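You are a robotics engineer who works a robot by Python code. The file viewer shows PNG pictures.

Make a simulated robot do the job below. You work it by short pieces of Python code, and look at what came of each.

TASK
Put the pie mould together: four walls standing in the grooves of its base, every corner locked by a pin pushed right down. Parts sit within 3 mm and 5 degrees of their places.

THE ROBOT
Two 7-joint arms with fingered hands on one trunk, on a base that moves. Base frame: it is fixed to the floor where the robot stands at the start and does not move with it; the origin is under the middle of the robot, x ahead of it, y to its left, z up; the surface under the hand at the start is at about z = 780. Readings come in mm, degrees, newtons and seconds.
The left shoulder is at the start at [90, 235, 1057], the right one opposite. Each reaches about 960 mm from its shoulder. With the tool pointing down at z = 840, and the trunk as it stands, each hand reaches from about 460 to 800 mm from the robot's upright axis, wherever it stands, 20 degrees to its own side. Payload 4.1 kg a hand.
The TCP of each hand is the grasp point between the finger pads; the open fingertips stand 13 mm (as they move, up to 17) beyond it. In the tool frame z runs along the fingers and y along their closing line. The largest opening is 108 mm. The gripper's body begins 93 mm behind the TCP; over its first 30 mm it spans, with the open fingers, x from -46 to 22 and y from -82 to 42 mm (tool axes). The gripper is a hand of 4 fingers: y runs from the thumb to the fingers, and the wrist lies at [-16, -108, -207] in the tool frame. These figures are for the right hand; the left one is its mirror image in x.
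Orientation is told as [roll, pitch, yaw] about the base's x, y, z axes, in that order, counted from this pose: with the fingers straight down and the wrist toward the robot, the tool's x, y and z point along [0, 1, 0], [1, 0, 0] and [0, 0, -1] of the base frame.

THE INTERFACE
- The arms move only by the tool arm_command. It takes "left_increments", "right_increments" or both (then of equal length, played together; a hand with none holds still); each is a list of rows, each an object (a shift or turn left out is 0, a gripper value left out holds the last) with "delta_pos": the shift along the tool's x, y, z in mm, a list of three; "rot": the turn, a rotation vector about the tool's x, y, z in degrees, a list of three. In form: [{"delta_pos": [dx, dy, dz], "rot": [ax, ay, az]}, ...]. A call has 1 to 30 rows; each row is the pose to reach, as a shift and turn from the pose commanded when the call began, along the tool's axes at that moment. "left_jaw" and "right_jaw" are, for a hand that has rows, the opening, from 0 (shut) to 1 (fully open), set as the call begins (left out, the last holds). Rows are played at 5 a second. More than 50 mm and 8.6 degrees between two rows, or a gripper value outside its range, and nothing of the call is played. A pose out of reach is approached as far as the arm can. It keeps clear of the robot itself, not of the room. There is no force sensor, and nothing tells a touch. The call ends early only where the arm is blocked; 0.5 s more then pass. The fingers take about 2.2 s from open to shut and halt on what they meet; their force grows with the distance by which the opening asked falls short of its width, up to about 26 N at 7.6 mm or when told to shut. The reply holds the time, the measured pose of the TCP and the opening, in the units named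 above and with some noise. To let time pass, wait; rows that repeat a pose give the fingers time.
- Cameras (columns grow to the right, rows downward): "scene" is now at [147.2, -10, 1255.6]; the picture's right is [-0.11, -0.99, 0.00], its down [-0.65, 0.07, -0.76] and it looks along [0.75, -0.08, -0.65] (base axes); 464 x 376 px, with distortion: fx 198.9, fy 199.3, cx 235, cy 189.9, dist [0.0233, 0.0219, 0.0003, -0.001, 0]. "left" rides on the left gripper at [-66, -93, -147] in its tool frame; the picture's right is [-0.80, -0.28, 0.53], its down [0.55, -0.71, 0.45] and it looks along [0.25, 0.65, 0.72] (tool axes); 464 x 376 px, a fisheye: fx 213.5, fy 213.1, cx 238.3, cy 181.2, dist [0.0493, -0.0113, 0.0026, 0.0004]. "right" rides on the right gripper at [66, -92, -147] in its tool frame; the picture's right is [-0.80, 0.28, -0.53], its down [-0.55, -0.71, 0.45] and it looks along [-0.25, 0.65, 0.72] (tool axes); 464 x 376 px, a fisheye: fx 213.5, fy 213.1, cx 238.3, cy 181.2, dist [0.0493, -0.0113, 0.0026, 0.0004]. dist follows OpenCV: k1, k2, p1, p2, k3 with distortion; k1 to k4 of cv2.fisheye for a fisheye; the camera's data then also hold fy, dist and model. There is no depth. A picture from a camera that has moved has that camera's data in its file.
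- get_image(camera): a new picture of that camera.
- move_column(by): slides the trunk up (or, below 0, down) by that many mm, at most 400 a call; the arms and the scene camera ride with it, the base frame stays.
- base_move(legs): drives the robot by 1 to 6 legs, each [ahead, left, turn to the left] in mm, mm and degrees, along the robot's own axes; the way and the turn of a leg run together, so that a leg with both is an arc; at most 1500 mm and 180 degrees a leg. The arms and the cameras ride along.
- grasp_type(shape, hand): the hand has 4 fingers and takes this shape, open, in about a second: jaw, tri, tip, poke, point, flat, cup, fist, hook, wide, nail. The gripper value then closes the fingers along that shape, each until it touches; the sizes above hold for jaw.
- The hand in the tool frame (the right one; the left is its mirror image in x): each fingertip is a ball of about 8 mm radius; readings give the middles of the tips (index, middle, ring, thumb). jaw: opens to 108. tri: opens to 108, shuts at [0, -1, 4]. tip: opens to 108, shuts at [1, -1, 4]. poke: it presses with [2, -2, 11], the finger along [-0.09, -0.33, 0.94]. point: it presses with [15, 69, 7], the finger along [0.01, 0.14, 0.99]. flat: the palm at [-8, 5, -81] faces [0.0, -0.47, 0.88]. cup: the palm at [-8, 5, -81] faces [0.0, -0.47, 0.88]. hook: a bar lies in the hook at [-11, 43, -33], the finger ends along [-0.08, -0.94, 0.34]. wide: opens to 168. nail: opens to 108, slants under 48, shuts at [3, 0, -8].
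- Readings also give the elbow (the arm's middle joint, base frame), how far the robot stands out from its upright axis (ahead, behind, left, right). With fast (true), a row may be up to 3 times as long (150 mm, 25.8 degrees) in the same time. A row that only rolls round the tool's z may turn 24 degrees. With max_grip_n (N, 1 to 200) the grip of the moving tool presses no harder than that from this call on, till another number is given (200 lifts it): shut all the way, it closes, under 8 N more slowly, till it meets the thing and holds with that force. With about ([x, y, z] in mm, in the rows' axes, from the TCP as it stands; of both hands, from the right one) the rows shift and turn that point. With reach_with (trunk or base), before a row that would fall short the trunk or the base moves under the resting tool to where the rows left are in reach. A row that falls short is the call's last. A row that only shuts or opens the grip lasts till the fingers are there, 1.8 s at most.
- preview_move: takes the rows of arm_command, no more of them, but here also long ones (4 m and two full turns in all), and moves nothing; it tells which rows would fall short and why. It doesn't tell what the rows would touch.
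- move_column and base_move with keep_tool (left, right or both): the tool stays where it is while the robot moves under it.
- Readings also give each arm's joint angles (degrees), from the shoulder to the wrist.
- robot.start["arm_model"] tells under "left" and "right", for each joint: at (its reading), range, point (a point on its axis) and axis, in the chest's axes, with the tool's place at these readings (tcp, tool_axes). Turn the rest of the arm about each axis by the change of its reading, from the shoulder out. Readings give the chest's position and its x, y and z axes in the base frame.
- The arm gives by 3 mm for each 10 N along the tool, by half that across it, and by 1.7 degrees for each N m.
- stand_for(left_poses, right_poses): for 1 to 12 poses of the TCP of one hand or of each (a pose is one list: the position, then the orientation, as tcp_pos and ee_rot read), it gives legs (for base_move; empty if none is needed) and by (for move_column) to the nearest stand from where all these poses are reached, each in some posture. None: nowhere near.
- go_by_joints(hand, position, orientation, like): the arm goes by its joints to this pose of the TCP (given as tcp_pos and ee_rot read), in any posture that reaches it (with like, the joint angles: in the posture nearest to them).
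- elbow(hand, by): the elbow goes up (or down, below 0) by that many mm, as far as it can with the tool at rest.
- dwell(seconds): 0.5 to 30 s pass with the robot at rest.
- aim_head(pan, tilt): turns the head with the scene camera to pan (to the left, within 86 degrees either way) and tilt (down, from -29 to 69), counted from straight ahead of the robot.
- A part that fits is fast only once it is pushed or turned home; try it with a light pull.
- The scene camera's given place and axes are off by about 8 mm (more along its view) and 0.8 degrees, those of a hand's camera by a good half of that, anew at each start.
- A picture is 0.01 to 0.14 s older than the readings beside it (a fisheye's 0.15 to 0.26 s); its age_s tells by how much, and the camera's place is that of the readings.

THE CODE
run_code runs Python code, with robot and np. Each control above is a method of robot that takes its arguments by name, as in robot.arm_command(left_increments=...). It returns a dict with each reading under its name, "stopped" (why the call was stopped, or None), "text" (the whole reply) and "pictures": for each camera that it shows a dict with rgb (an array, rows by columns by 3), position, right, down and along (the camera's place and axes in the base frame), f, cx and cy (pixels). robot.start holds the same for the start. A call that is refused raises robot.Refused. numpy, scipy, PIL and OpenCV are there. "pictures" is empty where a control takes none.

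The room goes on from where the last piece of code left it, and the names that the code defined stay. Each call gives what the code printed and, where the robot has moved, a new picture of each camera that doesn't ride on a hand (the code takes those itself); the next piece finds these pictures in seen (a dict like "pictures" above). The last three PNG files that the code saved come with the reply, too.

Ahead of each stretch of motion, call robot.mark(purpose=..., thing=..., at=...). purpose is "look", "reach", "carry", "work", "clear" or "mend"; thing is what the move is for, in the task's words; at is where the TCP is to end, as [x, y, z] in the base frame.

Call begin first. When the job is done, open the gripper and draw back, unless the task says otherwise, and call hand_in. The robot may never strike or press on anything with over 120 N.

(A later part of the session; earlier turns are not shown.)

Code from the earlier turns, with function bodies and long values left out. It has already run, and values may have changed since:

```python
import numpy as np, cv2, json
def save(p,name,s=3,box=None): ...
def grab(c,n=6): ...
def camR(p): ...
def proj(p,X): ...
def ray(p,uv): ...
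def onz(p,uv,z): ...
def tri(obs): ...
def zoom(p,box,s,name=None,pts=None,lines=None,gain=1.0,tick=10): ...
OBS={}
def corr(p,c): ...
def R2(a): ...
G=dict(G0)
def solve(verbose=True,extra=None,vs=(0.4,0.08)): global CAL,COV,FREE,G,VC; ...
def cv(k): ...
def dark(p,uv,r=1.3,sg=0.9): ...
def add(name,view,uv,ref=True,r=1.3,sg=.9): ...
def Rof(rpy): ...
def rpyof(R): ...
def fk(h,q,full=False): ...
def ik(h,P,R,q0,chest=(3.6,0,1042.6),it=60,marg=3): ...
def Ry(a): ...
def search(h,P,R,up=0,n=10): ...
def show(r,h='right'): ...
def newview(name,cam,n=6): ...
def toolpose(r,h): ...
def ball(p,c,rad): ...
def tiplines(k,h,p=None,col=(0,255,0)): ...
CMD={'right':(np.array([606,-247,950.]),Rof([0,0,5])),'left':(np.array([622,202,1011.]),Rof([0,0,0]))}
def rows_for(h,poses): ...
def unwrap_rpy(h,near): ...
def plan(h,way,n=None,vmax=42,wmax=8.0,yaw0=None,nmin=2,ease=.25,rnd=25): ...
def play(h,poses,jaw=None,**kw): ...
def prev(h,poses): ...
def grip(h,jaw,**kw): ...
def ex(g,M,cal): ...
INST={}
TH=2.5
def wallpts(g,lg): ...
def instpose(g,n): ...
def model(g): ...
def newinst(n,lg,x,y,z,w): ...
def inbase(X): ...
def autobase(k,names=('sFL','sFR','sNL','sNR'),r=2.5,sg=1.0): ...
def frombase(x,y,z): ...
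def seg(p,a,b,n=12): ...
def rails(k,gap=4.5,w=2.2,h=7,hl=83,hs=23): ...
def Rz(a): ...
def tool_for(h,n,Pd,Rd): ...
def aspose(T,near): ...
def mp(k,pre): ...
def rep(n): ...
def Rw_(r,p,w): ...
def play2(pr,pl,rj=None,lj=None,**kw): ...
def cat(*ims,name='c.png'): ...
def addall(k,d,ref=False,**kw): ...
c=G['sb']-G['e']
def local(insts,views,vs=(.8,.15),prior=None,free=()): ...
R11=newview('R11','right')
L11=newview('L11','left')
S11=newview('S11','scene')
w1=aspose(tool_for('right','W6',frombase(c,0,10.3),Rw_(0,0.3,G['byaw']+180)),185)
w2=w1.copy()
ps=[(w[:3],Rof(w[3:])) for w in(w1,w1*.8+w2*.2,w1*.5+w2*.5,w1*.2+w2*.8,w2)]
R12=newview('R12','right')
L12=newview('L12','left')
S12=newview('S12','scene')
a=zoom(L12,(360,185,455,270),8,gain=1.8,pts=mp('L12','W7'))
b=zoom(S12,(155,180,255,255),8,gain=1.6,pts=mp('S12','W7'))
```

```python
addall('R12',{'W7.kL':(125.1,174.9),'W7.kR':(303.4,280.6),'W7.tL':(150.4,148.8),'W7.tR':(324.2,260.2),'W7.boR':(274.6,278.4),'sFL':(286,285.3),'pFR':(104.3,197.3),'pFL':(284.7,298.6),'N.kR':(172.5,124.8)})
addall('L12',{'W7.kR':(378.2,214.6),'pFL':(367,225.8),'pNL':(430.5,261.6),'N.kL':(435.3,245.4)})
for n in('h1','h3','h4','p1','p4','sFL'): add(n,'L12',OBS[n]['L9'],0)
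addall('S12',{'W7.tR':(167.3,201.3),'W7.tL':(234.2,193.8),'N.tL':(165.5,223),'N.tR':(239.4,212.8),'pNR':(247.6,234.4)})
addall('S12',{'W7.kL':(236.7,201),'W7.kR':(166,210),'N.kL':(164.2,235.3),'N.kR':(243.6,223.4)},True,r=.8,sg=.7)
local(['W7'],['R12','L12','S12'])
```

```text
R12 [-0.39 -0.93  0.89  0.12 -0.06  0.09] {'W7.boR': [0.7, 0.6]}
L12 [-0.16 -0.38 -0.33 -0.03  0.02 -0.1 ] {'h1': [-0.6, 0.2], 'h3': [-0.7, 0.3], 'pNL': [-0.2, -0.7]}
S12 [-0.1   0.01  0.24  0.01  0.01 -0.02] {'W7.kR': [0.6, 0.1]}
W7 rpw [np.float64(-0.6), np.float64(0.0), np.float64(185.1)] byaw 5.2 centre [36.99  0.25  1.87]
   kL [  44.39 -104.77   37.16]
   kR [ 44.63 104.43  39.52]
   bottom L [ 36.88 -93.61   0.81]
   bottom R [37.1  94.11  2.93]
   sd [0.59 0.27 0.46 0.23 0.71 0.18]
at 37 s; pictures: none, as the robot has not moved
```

```python
robot.mark(purpose='clear',thing='second long wall',at=[571,40,910])
r=play('right',[CMD['right']]*3,0.3)
robot.mark(purpose='reach',thing='short wall',at=[533,-195.7,855])
ps=plan('right',[[571,40,912,0,-3,185],[532.5,-195.8,912,0,-3,185.1],[532.5,-195.8,855,0,-4.5,185.1]],rnd=30)
r=prev('right',ps)
if r['text'].startswith('every row'):
    r=play('right',ps)
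    R13=newview('R13','right');L13=newview('L13','left');S13=newview('S13','scene');M=model(G)
    zoom(R13,(60,100,400,376),3.6,'a.png',gain=1.2,tick=20,pts=proj(cv('R13'),[v for n,v in M.items() if n[0] in 'CDs']),lines=tiplines('R13','right'))
    a=zoom(L13,(360,100,464,270),6,gain=1.3,pts=mp('L13','W7'));b=zoom(S13,(155,180,255,255),8,gain=1.6,pts=mp('S13','W7'));cat(a,b)
```

```text
t 39.0 stopped None | right [571.2, 40.3, 856.3] [0.4, -5.4, -174.0] w 32.4 tips [[10.7, 22.9, 5.6], [-9.9, 24.6, 3.9], [-26.6, -6.6, -60.0], [-2.4, -25.0, 2.7]] q [94.3, 17.0, -75.0, 62.7, 132.1, -110.9, -114.7] elb [473.4, -186.5, 1094.1] chest [5.0, 3.1, 1044.9]
   err [-0.1 -0.4  0.3] [-0.13  0.2  -0.05]
every row is in reach
right fingertips at the last pose, as now bent (base frame): [[509.0, -208.0, 852.0], [508.0, -189.0, 853.0], [542.0, -168.0, 914.0], [557.0, -192.0, 850.0]]
t 42.2 stopped None | right [533.5, -196.1, 854.6] [-0.2, -4.6, -175.0] w 32.4 tips [[10.7, 22.9, 5.6], [-9.9, 24.6, 3.9], [-26.6, -6.6, -60.0], [-2.4, -25.0, 2.7]] q [89.5, 52.2, -80.5, 96.6, 133.9, -106.2, -119.9] elb [421.5, -418.7, 1125.8] chest [4.1, -0.4, 1042.9]
   err [ 1.  -0.3 -0.4] [ 0.19  0.12 -0.12]
at 42 s; pictures: scene, a.png, c.png
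```

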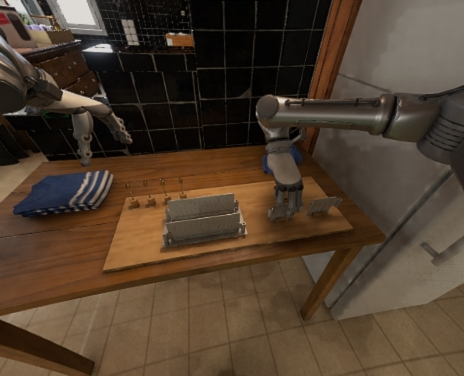

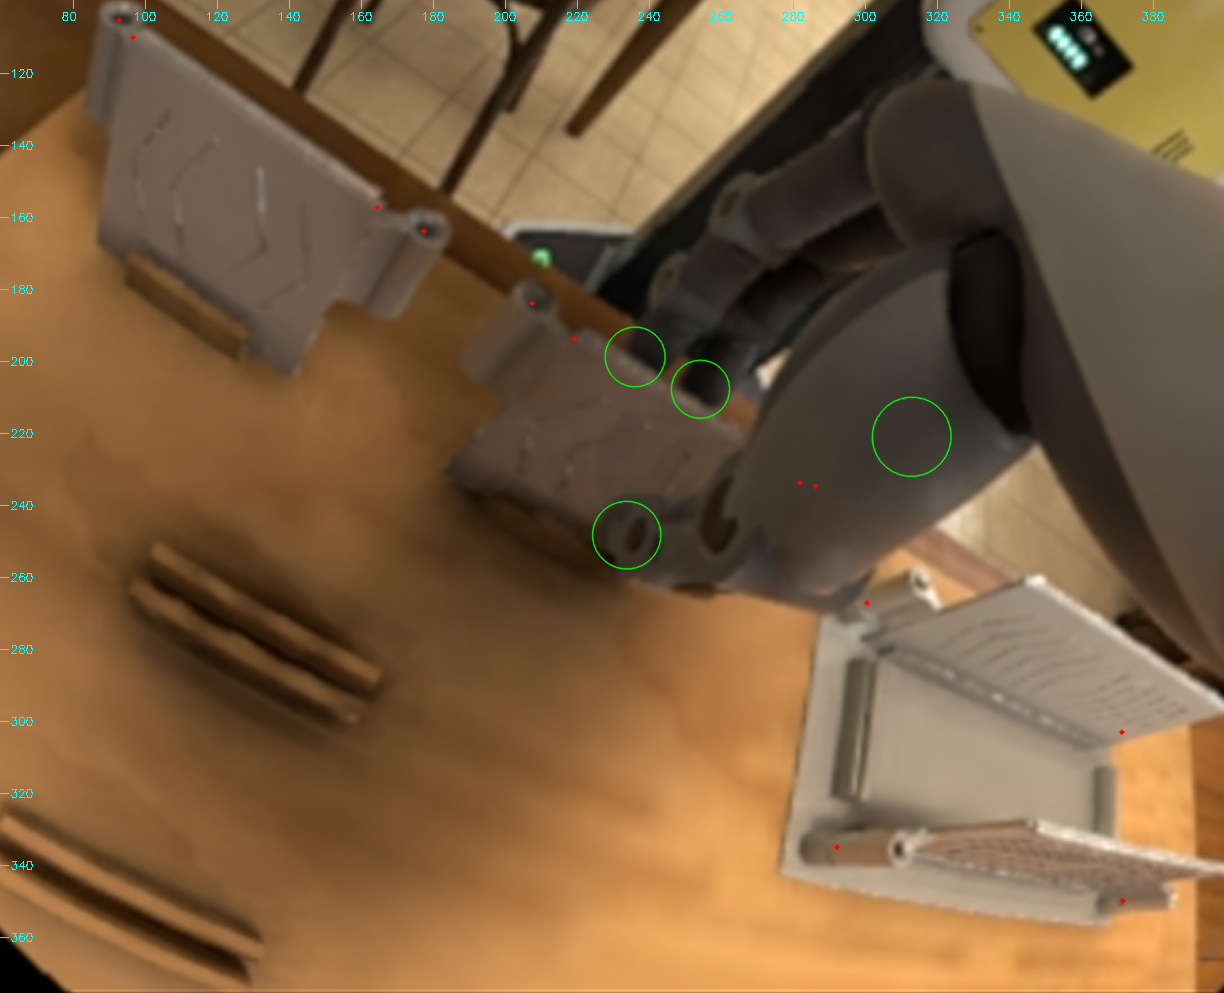

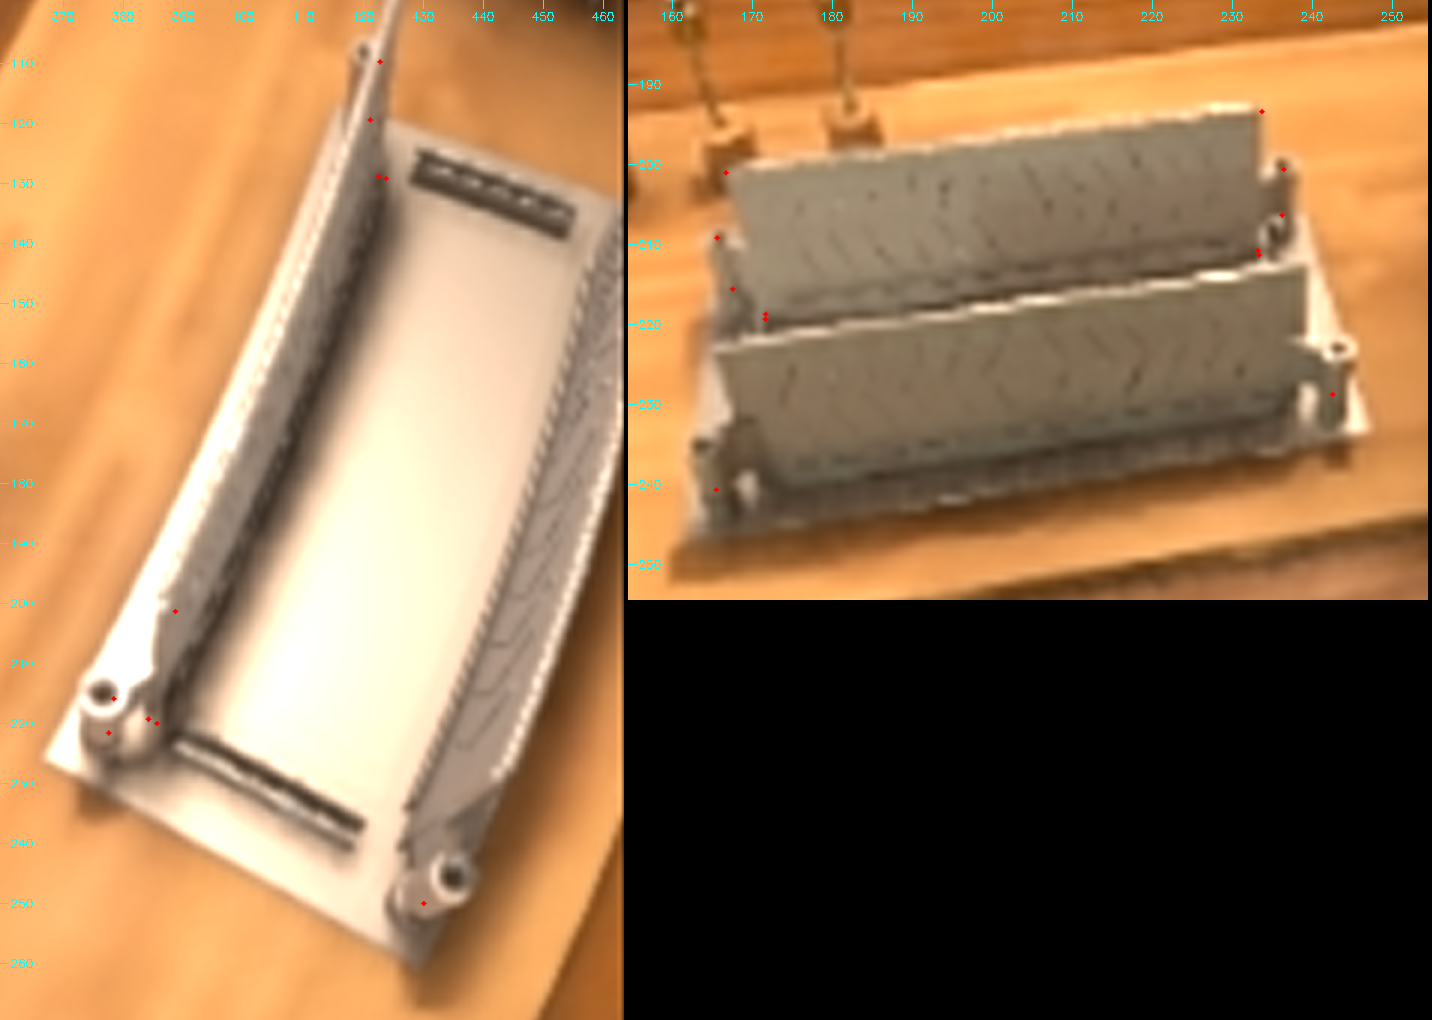

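```python
zoom(R13,(75,90,245,250),7,'a.png',gain=2.0)
zoom(R13,(265,245,425,370),7,'r.png',gain=1.3)
zoom(L13,(264,130,464,280),6,'l.png',gain=1.1)
```

```text
at 42 s; pictures: a.png, r.png, l.png
```

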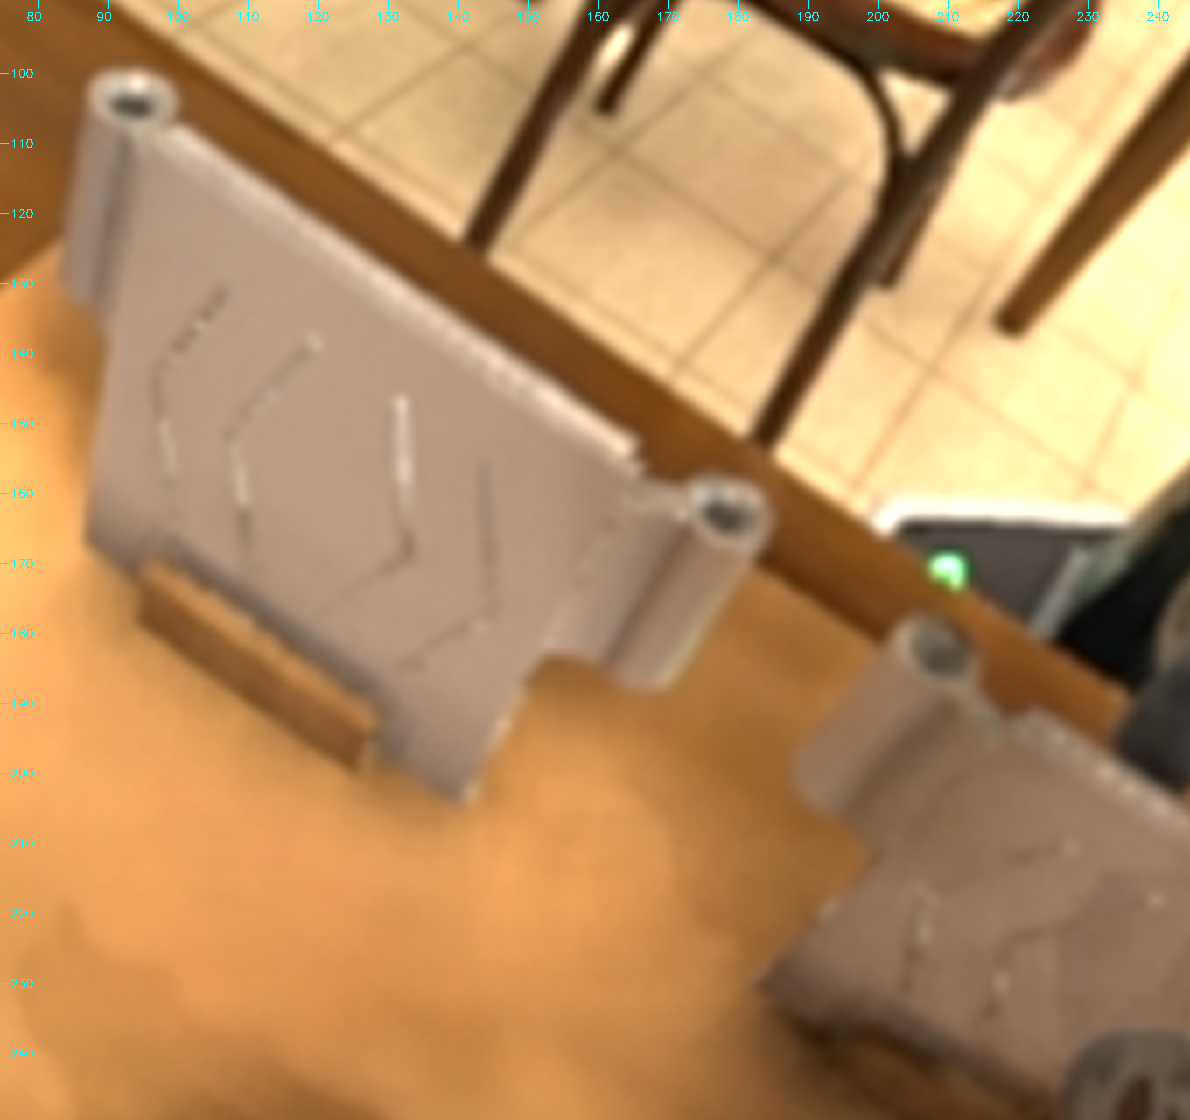

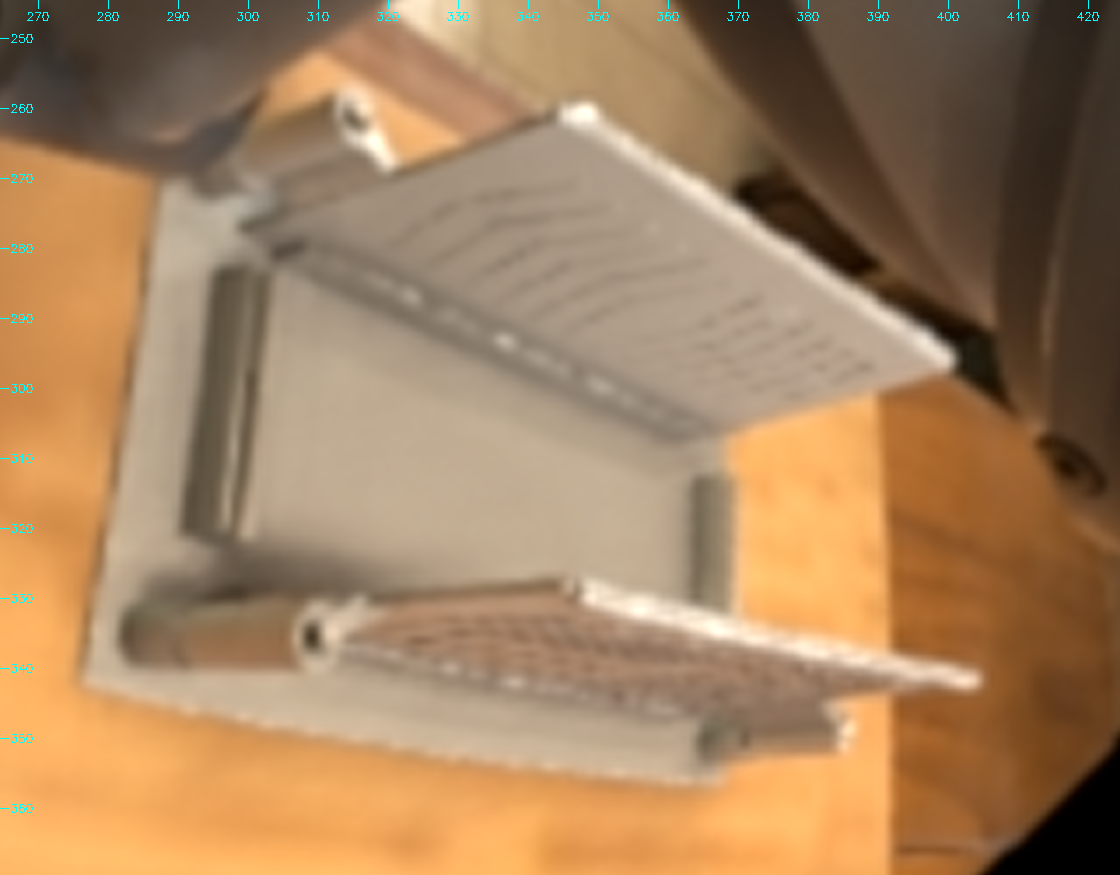

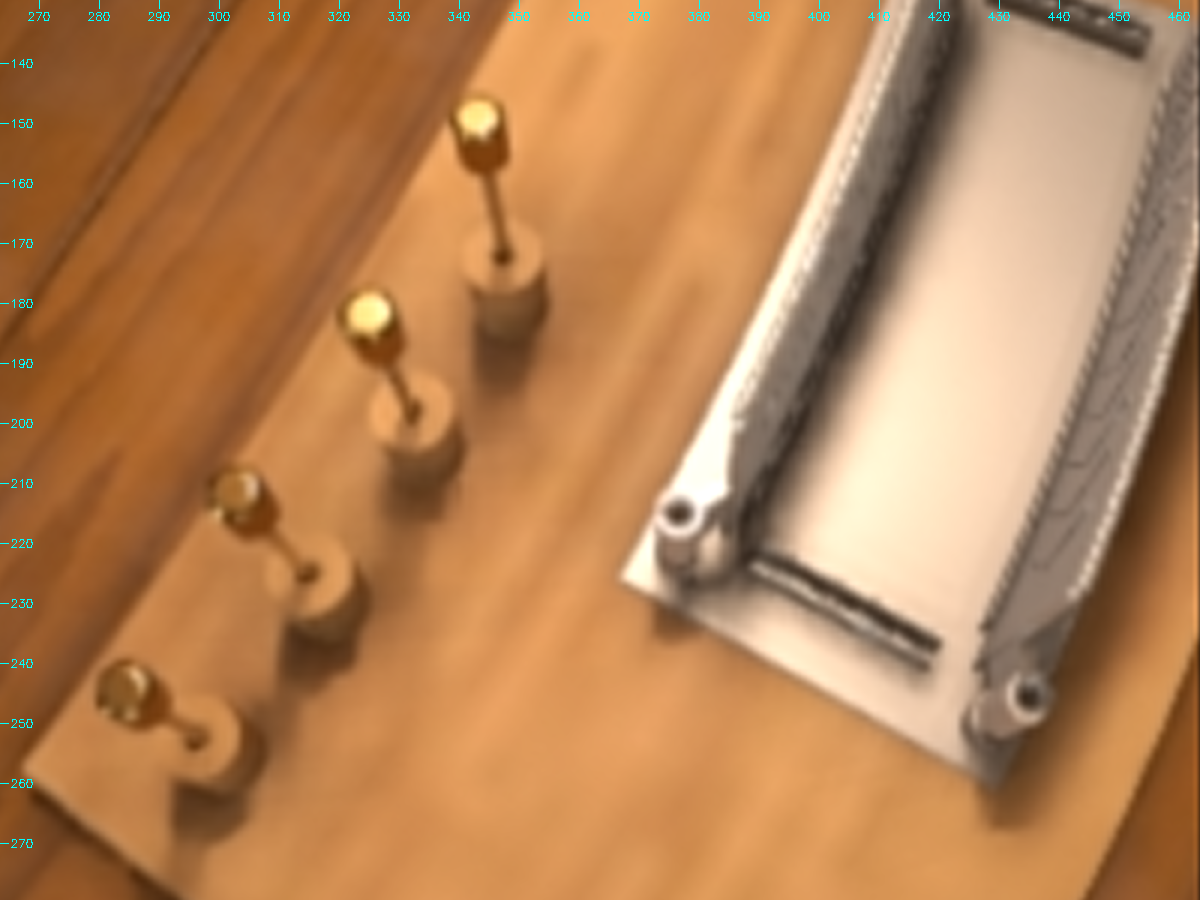

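```python
_model1=model
def model(g):
    M=_model1(g)
    for w in 'CD':
        t=np.radians(g[w+'lean']);z=g['ztop']-g['H']
        for s,sy in(('L',1),('R',-1)): M[w+'bi'+s]=np.r_[np.array([g[w+'x'],g[w+'y']])+R2(g[w+'yaw'])@[TH/2+t*(z-g['zp']),sy*g['ls']],z]
    return M
newinst('F',True,*frombase(37,0,1.5),185.1)
addall('R13',{'DR':(93.5,103.8),'DL':(178.4,162.4),'DtL':(165.8,154.6),'DbiR':(86.5,167),'DbiL':(141,204.4),'CR':(208.3,182.3),'CtR':(220.6,191.8),'CbiR':(183,230.5),
 'N.kR':(315,261),'N.tR':(346,260.5),'N.tL':(401,296.2),'N.biR':(299,276.9),'F.kL':(309.6,335.5),'F.kR':(385.3,349.2),'F.tL':(346,328.3),'F.tR':(405,341.8),'pFR':(276,342),'pFL':(367.5,356.5)})
addall('L13',{'F.kR':(376.7,215),'N.kL':(435,245.4),'pFL':(367,225.8),'pNL':(429.8,261.3),'F.kL':(419.8,107.8),'h1':(296.2,252.6),'h2':(314.8,224.8),'h3':(332.3,198),'h4':(347.3,172.2),'p1':(284.2,244.4),'p2':(302.9,211.6),'p3':(324.8,181.8),'p4':(343,149)})
addall('S13',{'F.tR':(166.7,200.7),'F.tL':(233.7,192.3),'N.tL':(165.2,222.8),'N.tR':(239.3,212.3),'pNR':(247.3,233.8)})
addall('S13',{'F.kL':(236.2,200.1),'F.kR':(165.6,209),'N.kL':(163.8,234.9),'N.kR':(243.3,222.9)},True,r=.8,sg=.7)
# drop duplicated copies of pin-holder points to keep the fit honest and fast
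DROP=['L5','L6','L10','L11','L12','S4','S10','S11','S12','R10','R11','R12','R5','R6']
OBS_all={n:dict(o) for n,o in OBS.items()}
for n in list(OBS):
    for k in DROP: OBS[n].pop(k,None)
    if not OBS[n]: del OBS[n]
for n in('W2','W3','W5','W6','W7'):
    INST.pop(n)
    for k in'xyzrpw':G.pop(n+'_'+k)
solve(extra=ex,vs=(.7,.12));rep('N');rep('F')
```

```text
cost 94.35224770820024
bx 538.0(0.5), by 34.2(0.5), byaw 5.2(0.1), sa 104.4(0.2), sb 44.8(0.1), zs 811.5(2.4), zp 799.3(2.5), pa 115.8(0.3), pb 55.7(0.2), hx 644.9(0.8), hy 178.8(0.8), hyaw 5.0(0.2), hd 49.8(0.2), zh 829.5(2.5), e 7.6(0.2), ztop 872.8(2.4), zkl 834.9(2.5), zks 866.7(2.4), Ax 682.5(0.9), Ay -241.7(0.5), Ayaw 5.3(0.2), Bx 613.0(0.8), By -248.0(0.5), Byaw 5.0(0.2), Cx 538.4(0.9), Cy -195.4(0.4), Cyaw 5.1(0.2), Dx 550.0(0.9), Dy -313.9(0.6), Dyaw 5.3(0.2), ll 93.7(0.3), ls 33.9(0.2), Alean -2.9(0.8), Blean -3.5(0.7), Clean -4.1(0.7), Dlean -4.9(0.6), H 75.2(0.6), W1_x 499.5(0.7), W1_y 31.5(0.5), W1_z 826.2(2.5), W1_r 1.9(0.3), W1_p 1.7(0.5), W1_w 8.2(0.2), W4_x 584.0(0.7), W4_y 32.5(0.5), W4_z 825.8(2.5), W4_r 0.2(0.2), W4_p 6.1(0.6), W4_w 184.9(0.2), N_x 500.8(0.7), N_y 30.2(0.6), N_z 800.0(2.5), N_r 0.0(0.2), N_p -1.0(0.6), N_w 5.3(0.2), F_x 575.3(0.9), F_y 37.2(0.7), F_z 800.4(2.6), F_r -0.0(0.2), F_p -2.1(0.9), F_w 185.4(0.2)
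scene [ 0.54 -5.97  1.69  0.12  0.31 -0.5 ] [1.8  2.75 1.97 0.23 0.18 0.14]
left [-1.92  0.48 11.21 -0.26  0.16  0.2 ] [1.49 1.42 2.16 0.18 0.19 0.14]
right [-1.55  1.12 -5.48  0.16 -0.11 -0.05] [1.34 1.16 1.71 0.12 0.11 0.1 ]
p1 [636.4 251.  890.4]; p2 [644.3 203.9 890.3]; p3 [645.1 155.4 890.8]; p4 [651.2 101.2 891.3]; 
L0 [-0.28  0.25  0.3  -0.07 -0.07 -0.05] {}
L13 [ 0.58  0.43 -0.12 -0.04  0.12  0.11] {}
L4 [-0.17 -0.13  0.2   0.06  0.    0.01] {}
L7 [ 0.16 -0.25 -0.11  0.04  0.03 -0.01] {}
L9 [-0.42 -0.26 -0.06 -0.02 -0.05 -0.02] {'h1': [-0.6, 0.3], 'h3': [-0.7, 0.3], 'pNL': [-0.1, -0.7]}
R0 [ 0.55  0.37 -0.38 -0.1   0.05  0.07] {'pNL': [-1.1, -0.4]}
R1 [-0.8  -0.01  1.42  0.01  0.02  0.05] {'AtL': [-0.2, -0.6]}
R13 [-0.08  0.57  0.23  0.03 -0.05 -0.07] {'DtL': [-0.0, 0.6], 'DbiR': [0.7, 0.2], 'DbiL': [-0.8, -0.3], 'CbiR': [-0.1, -0.6]}
R2 [ 0.66 -0.35 -0.96  0.    0.03  0.  ] {'h4': [-0.6, 0.6], 'AtL': [0.7, -0.4], 'DtR': [0.3, 0.6]}
R4 [-0.19 -0.42 -0.02  0.05 -0.02  0.  ] {}
R7 [ 0.53 -0.01 -1.04 -0.01  0.02 -0.04] {'AtL': [0.1, 0.9]}
R9 [-0.91 -0.03  0.76  0.04 -0.09 -0.03] {'pFL': [-0.8, 0.1], 'W4.tL': [-0.2, -0.6], 'W4.tR': [0.6, 0.4], 'W4.boR': [1.0, 0.3], 'N.tR': [-0.7, 0.6]}
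S0 [ 0.07 -0.16 -0.22 -0.03  0.01 -0.07] {'CtL': [0.8, 0.1], 'p1': [0.1, -0.7]}
S13 [-0.01 -0.04 -0.    0.02  0.    0.02] {}
S9 [-0.04  0.05  0.24  0.01  0.    0.02] {'W4.tR': [-0.7, 1.4]}
N rpw [np.float64(0.0), np.float64(-1.0), np.float64(5.3)] byaw 5.2 centre [-37.44  -0.63   0.68]
   kL [-45.98 103.72  37.79]
   kR [ -45.47 -105.03   37.78]
   bottom L [-37.67  93.03   0.69]
   bottom R [-37.21 -94.29   0.68]
F rpw [np.float64(-0.0), np.float64(-2.1), np.float64(185.4)] byaw 5.2 centre [37.42 -0.35  1.08]
   kL [  46.83 -104.72   37.94]
   kR [ 45.95 104.03  38.11]
   bottom L [ 37.81 -94.02   1.  ]
   bottom R [37.03 93.31  1.16]
at 42 s; pictures: none, as the robot has not moved
```

```python
way=[[532.5,-195.8,915,0,-4.5,185.1],[535,-160,952,0,-4.5,172],[530,110,952,0,-4.5,100],[528.2,141.5,935,0,-4.5,95.2],[528.2,141.5,899,0,-4.5,95.2]]
ps=plan('right',way,vmax=40,rnd=30,ease=.2);print(len(ps))
r=prev('right',ps)
if r['text'].startswith('every row'):
    r=play('right',[CMD['right']]*6,0.0)
    R14=newview('R14','right')
    robot.mark(purpose='carry',thing='short wall',at=[529,132,857])
    r=play('right',ps)
    R15=newview('R15','right');L15=newview('L15','left');S15=newview('S15','scene')
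    newinst('W8',False,*frombase(0,106,43),G['byaw']-90)
    def mp(k,*pre): return proj(cv(k),[v for n,v in model(G).items() if any(n.startswith(p+'.') for p in pre) or n[0]=='p'])
    zoom(R15,(130,140,330,340),6,'a.png',gain=1.4,pts=mp('R15','W8','N','F'))
    a=zoom(L15,(355,150,464,275),7,gain=1.4,pts=mp('L15','W8','N','F'));b=zoom(S15,(140,170,255,255),7,gain=1.6,pts=mp('S15','W8','N','F'));cat(a,b)
```

```text
18
every row is in reach
right fingertips at the last pose, as now bent (base frame): [[516.0, 165.0, 896.0], [535.0, 167.0, 897.0], [556.0, 132.0, 958.0], [532.0, 117.0, 894.0]]
t 44.9 stopped None | right [533.5, -196.1, 854.5] [-0.2, -4.6, -175.0] w 0.0 tips [[9.7, 3.0, 5.4], [-11.0, 4.0, 2.8], [-27.2, -5.0, -69.9], [0.4, -9.3, 2.9]] q [89.5, 52.2, -80.5, 96.6, 133.9, -106.2, -119.9] elb [421.5, -418.7, 1125.8] chest [4.1, -0.4, 1042.9]
   err [ 1.  -0.3 -0.5] [ 0.19  0.12 -0.12]
t 49.0 stopped None | right [527.2, 141.9, 899.1] [0.0, -4.4, 95.5] w 0.0 tips [[8.7, 2.5, 4.6], [-11.2, 2.8, 3.3], [-26.5, -4.8, -71.6], [0.4, -9.3, 2.9]] q [115.3, 34.5, -100.3, 105.9, 132.2, -24.6, -24.9] elb [430.2, -266.6, 1250.2] chest [4.7, 1.9, 1045.9]
   err [-1.   0.4  0.1] [-0.1  -0.01  0.3 ]
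at 49 s; pictures: scene, a.png, c.png
```

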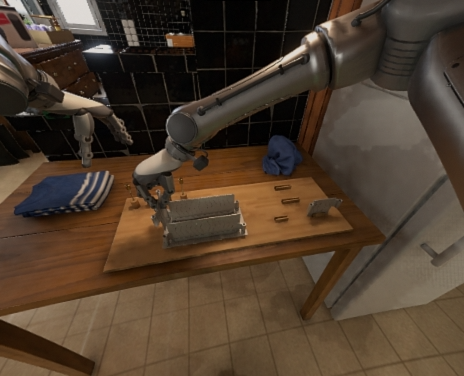

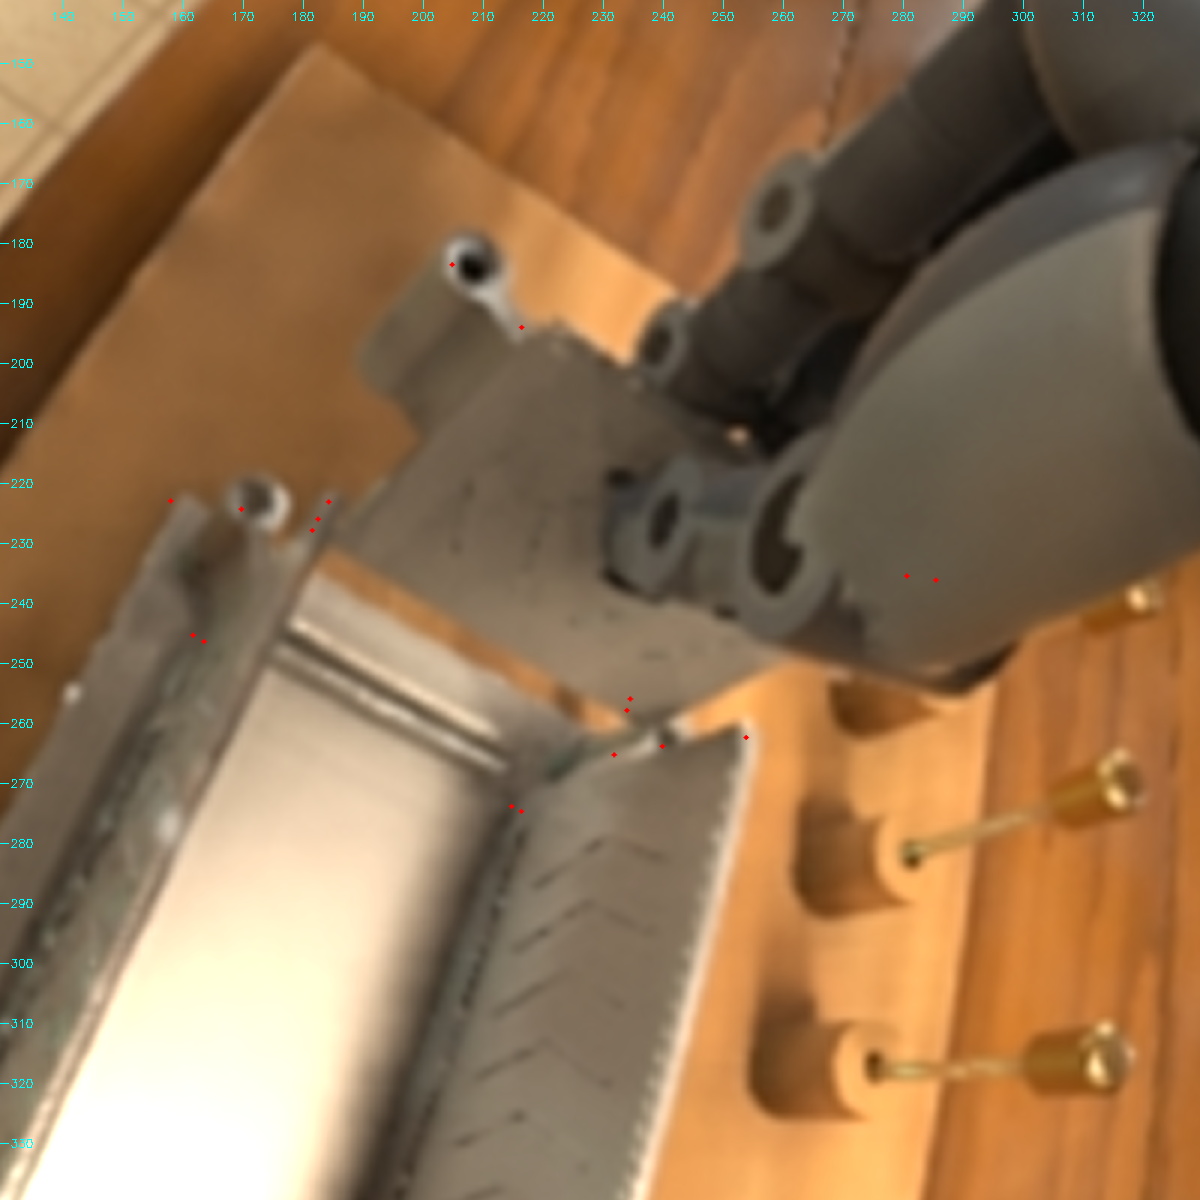

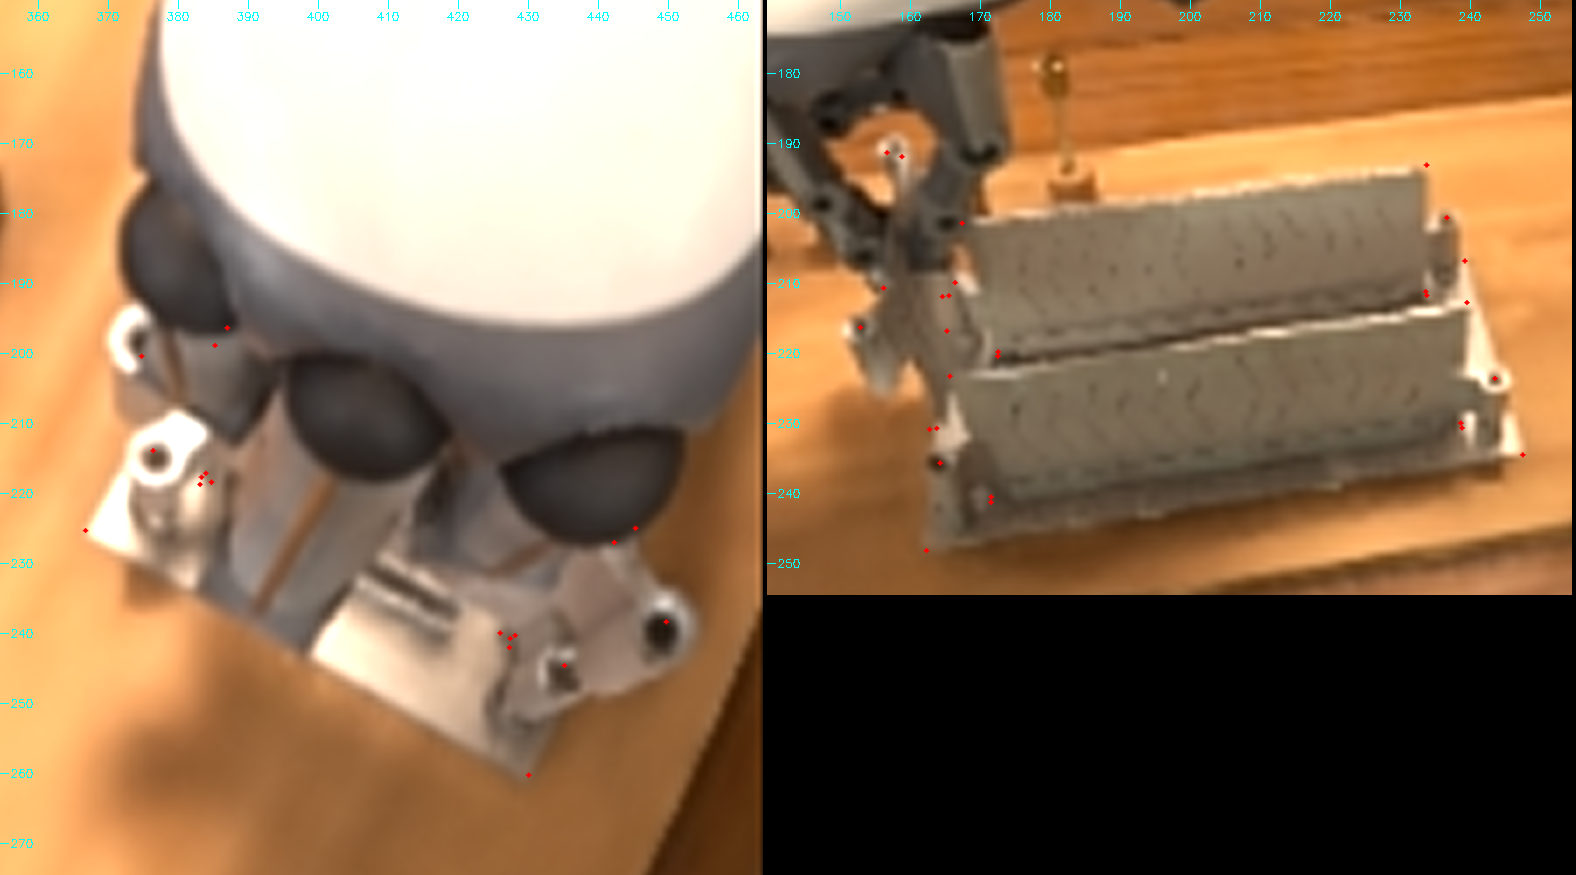

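```python
zoom(R15,(150,170,265,280),10,'a.png',gain=1.7)
a=zoom(L15,(360,185,464,270),9,gain=1.1);b=zoom(S15,(145,180,180,255),11,gain=1.4);cat(a,b)
zoom(R15,(90,280,340,376),5,'r.png',gain=1.2)
```

```text
at 49 s; pictures: a.png, c.png, r.png
```

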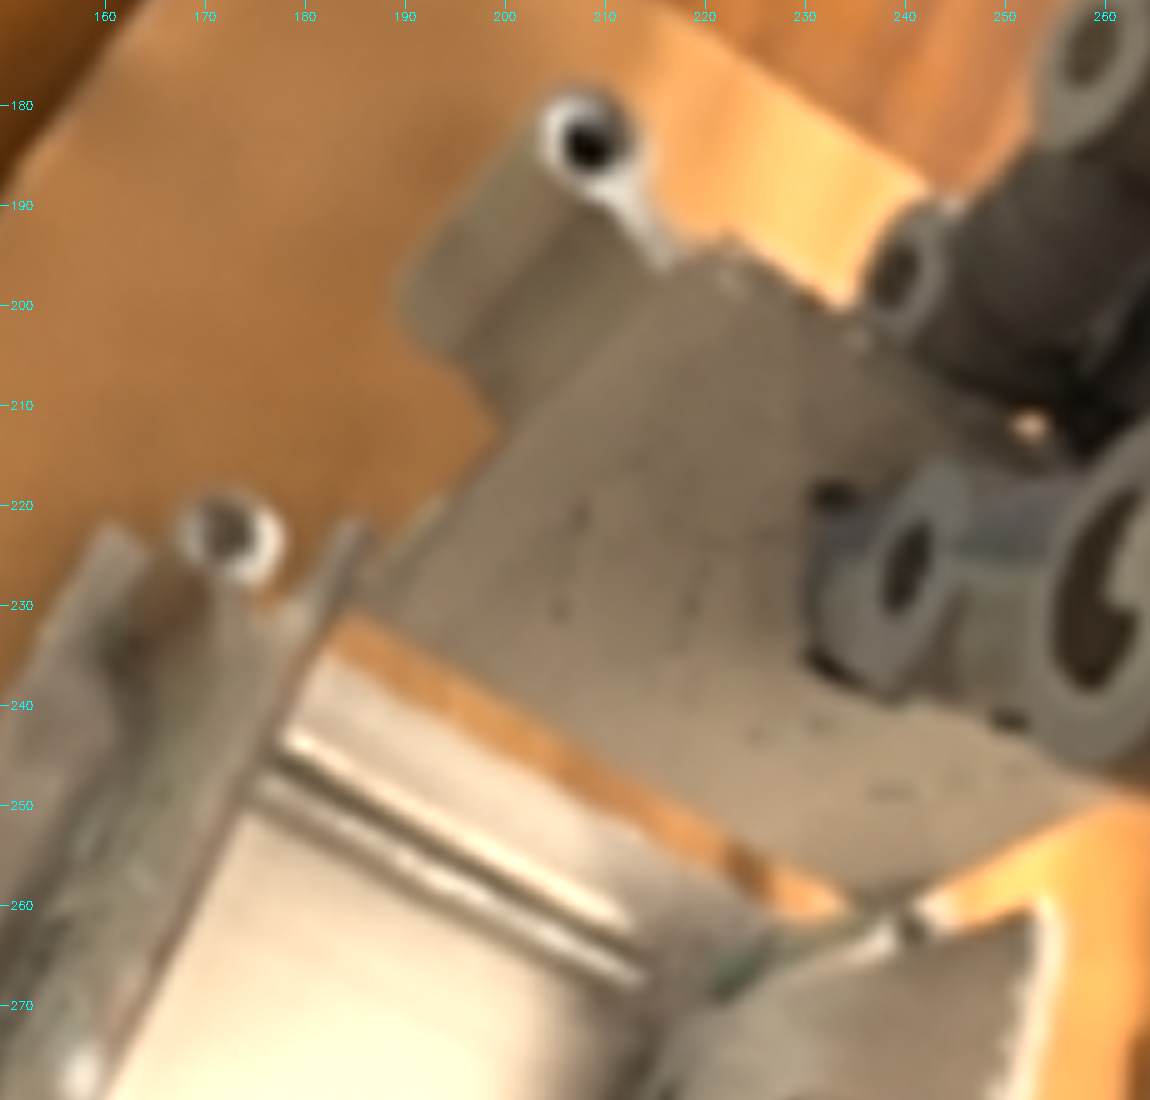

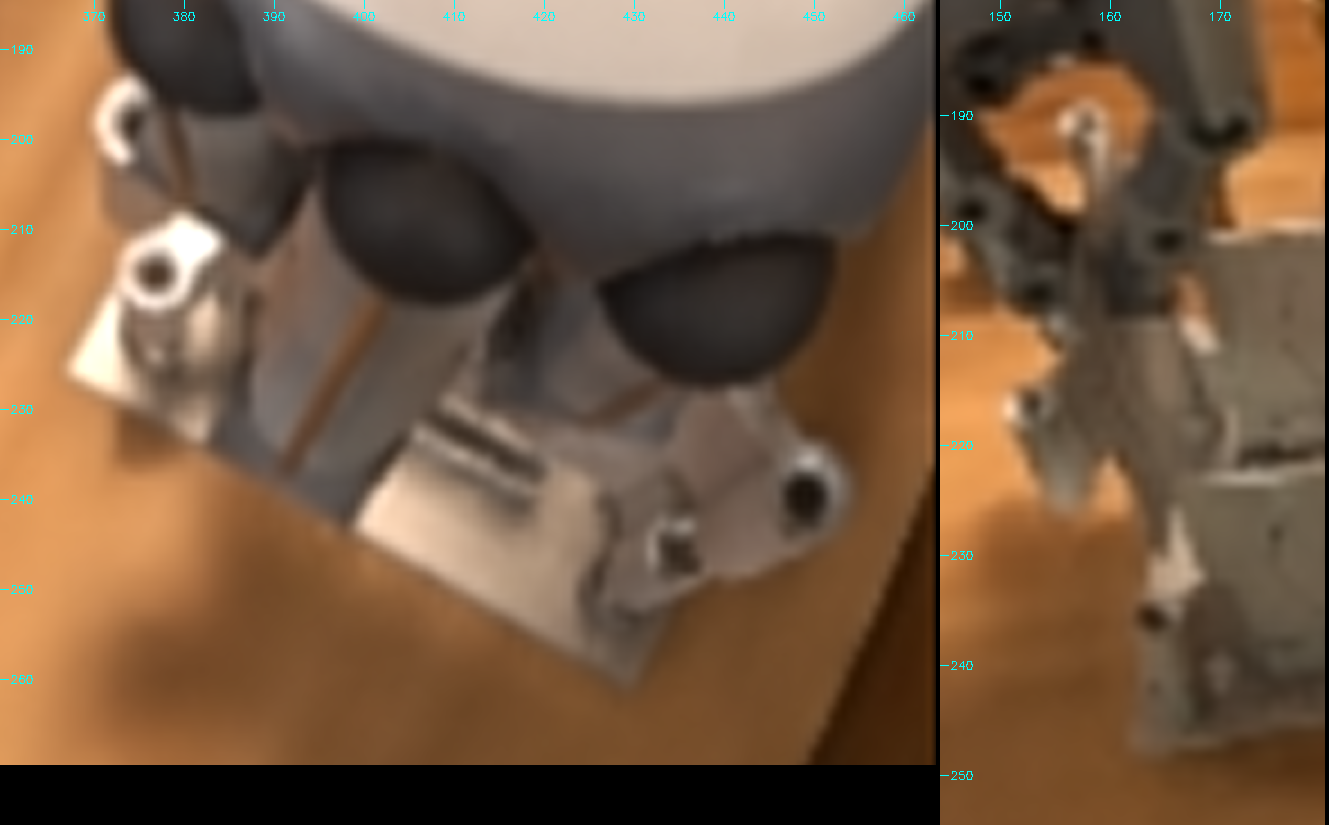

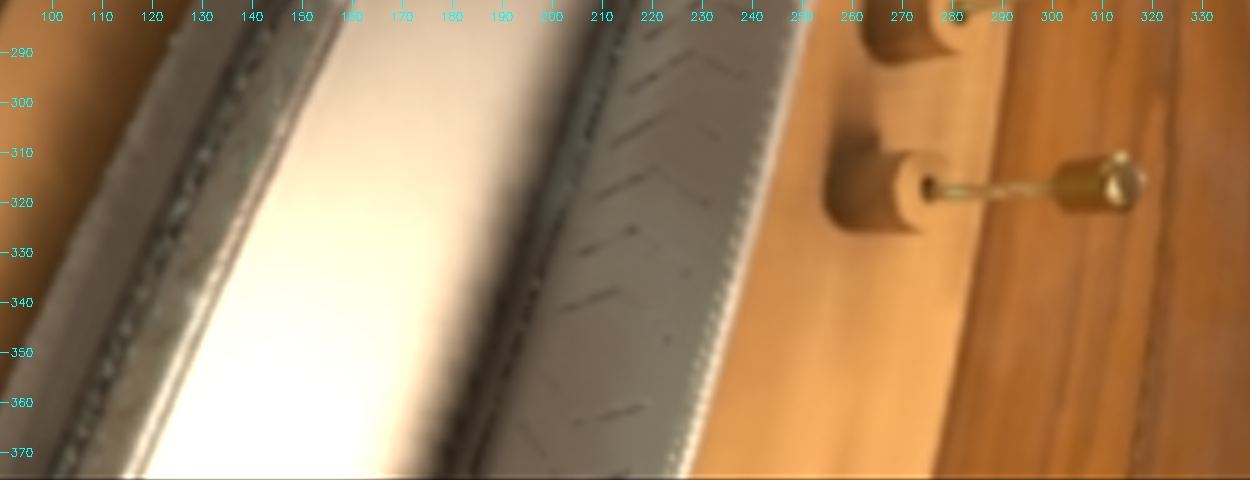

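```python
addall('R15',{'W8.kR':(208.4,183.3),'W8.tR':(221.8,193.8),'W8.biR':(184,230.2),'W8.biL':(236.3,260.3),'N.kL':(172.5,222.9),'N.tL':(185.3,221.5),'F.kR':(240.7,262.2),'F.tR':(254.4,259.6),'pNL':(160.4,221.4),'h3':(281.5,282),'h4':(275.3,317.2),'p3':(316.4,269.8),'p4':(314.3,316)})
addall('L15',{'W8.kR':(449.2,239.5),'W8.kL':(374.6,198.1),'F.kR':(376.8,215),'N.kL':(434.8,245.4),'pFL':(367,225.8),'pNL':(429.8,261.3)})
for n in('h1','h2','h3','p1','p2'): add(n,'L15',OBS[n]['L13'],0)
addall('S15',{'W8.kR':(152.7,216.4),'W8.kL':(157.7,190.6),'W8.biR':(164.5,230.2),'N.kL':(164,235.6),'N.kR':(243.6,223.7),'N.tL':(165.6,223.3),'F.tL':(233.8,193.3)})
local(['W8'],['R15','L15','S15'])
```

```text
R15 [-0.84  0.35 -2.92 -0.12 -0.12 -0.1 ] {'pNL': [-0.6, 0.3], 'N.kL': [-0.8, 0.1], 'N.tL': [1.1, 0.2], 'F.tR': [0.4, 1.0], 'W8.tR': [-1.9, -0.7], 'W8.biR': [0.3, -0.6]}
L15 [-0.11 -0.7   0.26  0.01 -0.04 -0.11] {}
S15 [ 0.02 -0.17  0.11  0.04  0.    0.01] {}
W8 rpw [np.float64(0.9), np.float64(-2.5), np.float64(-86.6)] byaw 5.2 centre [  2.18 101.85  44.26]
   kL [ 46.12 111.12 113.66]
   kR [-43.34 113.94 112.19]
   bottom L [ 36.08 100.78  44.82]
   bottom R [-31.72 102.92  43.7 ]
   sd [0.42 0.63 0.49 0.33 0.54 0.3 ]
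at 49 s; pictures: none, as the robot has not moved
```

```python
cs=G['sa']-G['e']
Rd=Rw_(0,0,G['byaw']-90)
w0=aspose(tool_for('right','W8',frombase(0,cs+1.8,39),Rd),95);w1=aspose(tool_for('right','W8',frombase(0,cs+.2,12.5),Rd),95);print(w0,w1)
ps=[(w[:3],Rof(w[3:])) for w in(w0,w0*.8+w1*.2,w0*.5+w1*.5,w0*.2+w1*.8,w1)]
ps=plan('right',[w0],n=2)[:1]+ps
r=play('right',ps)
R16=newview('R16','right');L16=newview('L16','left');S16=newview('S16','scene')
newinst('W9',False,*frombase(0,cs+.2,12.5),G['byaw']-90)
zoom(R16,(150,165,275,280),10,'a.png',gain=1.7,pts=mp('R16','W9','N','F'))
a=zoom(L16,(360,185,464,270),9,gain=1.1,pts=mp('L16','W9','N','F'));b=zoom(S16,(145,180,180,255),11,gain=1.4,pts=mp('S16','W9','N','F'));cat(a,b)
```

```text
[527.27 135.58 893.97   0.87  -7.03  96.94] [527.42 133.98 867.47   0.87  -7.03  96.94]
t 50.7 stopped None | right [527.0, 133.8, 868.0] [1.2, -7.0, 96.9] w 0.0 tips [[8.6, 3.4, 4.6], [-11.2, 2.8, 3.3], [-26.5, -4.8, -71.6], [0.4, -9.3, 2.9]] q [109.6, 35.1, -99.4, 106.1, 132.1, -23.3, -29.9] elb [443.2, -278.1, 1216.6] chest [4.9, 1.7, 1046.4]
   err [-0.4 -0.2  0.5] [-0.07  0.32  0.  ]
at 51 s; pictures: scene, a.png, c.png
```

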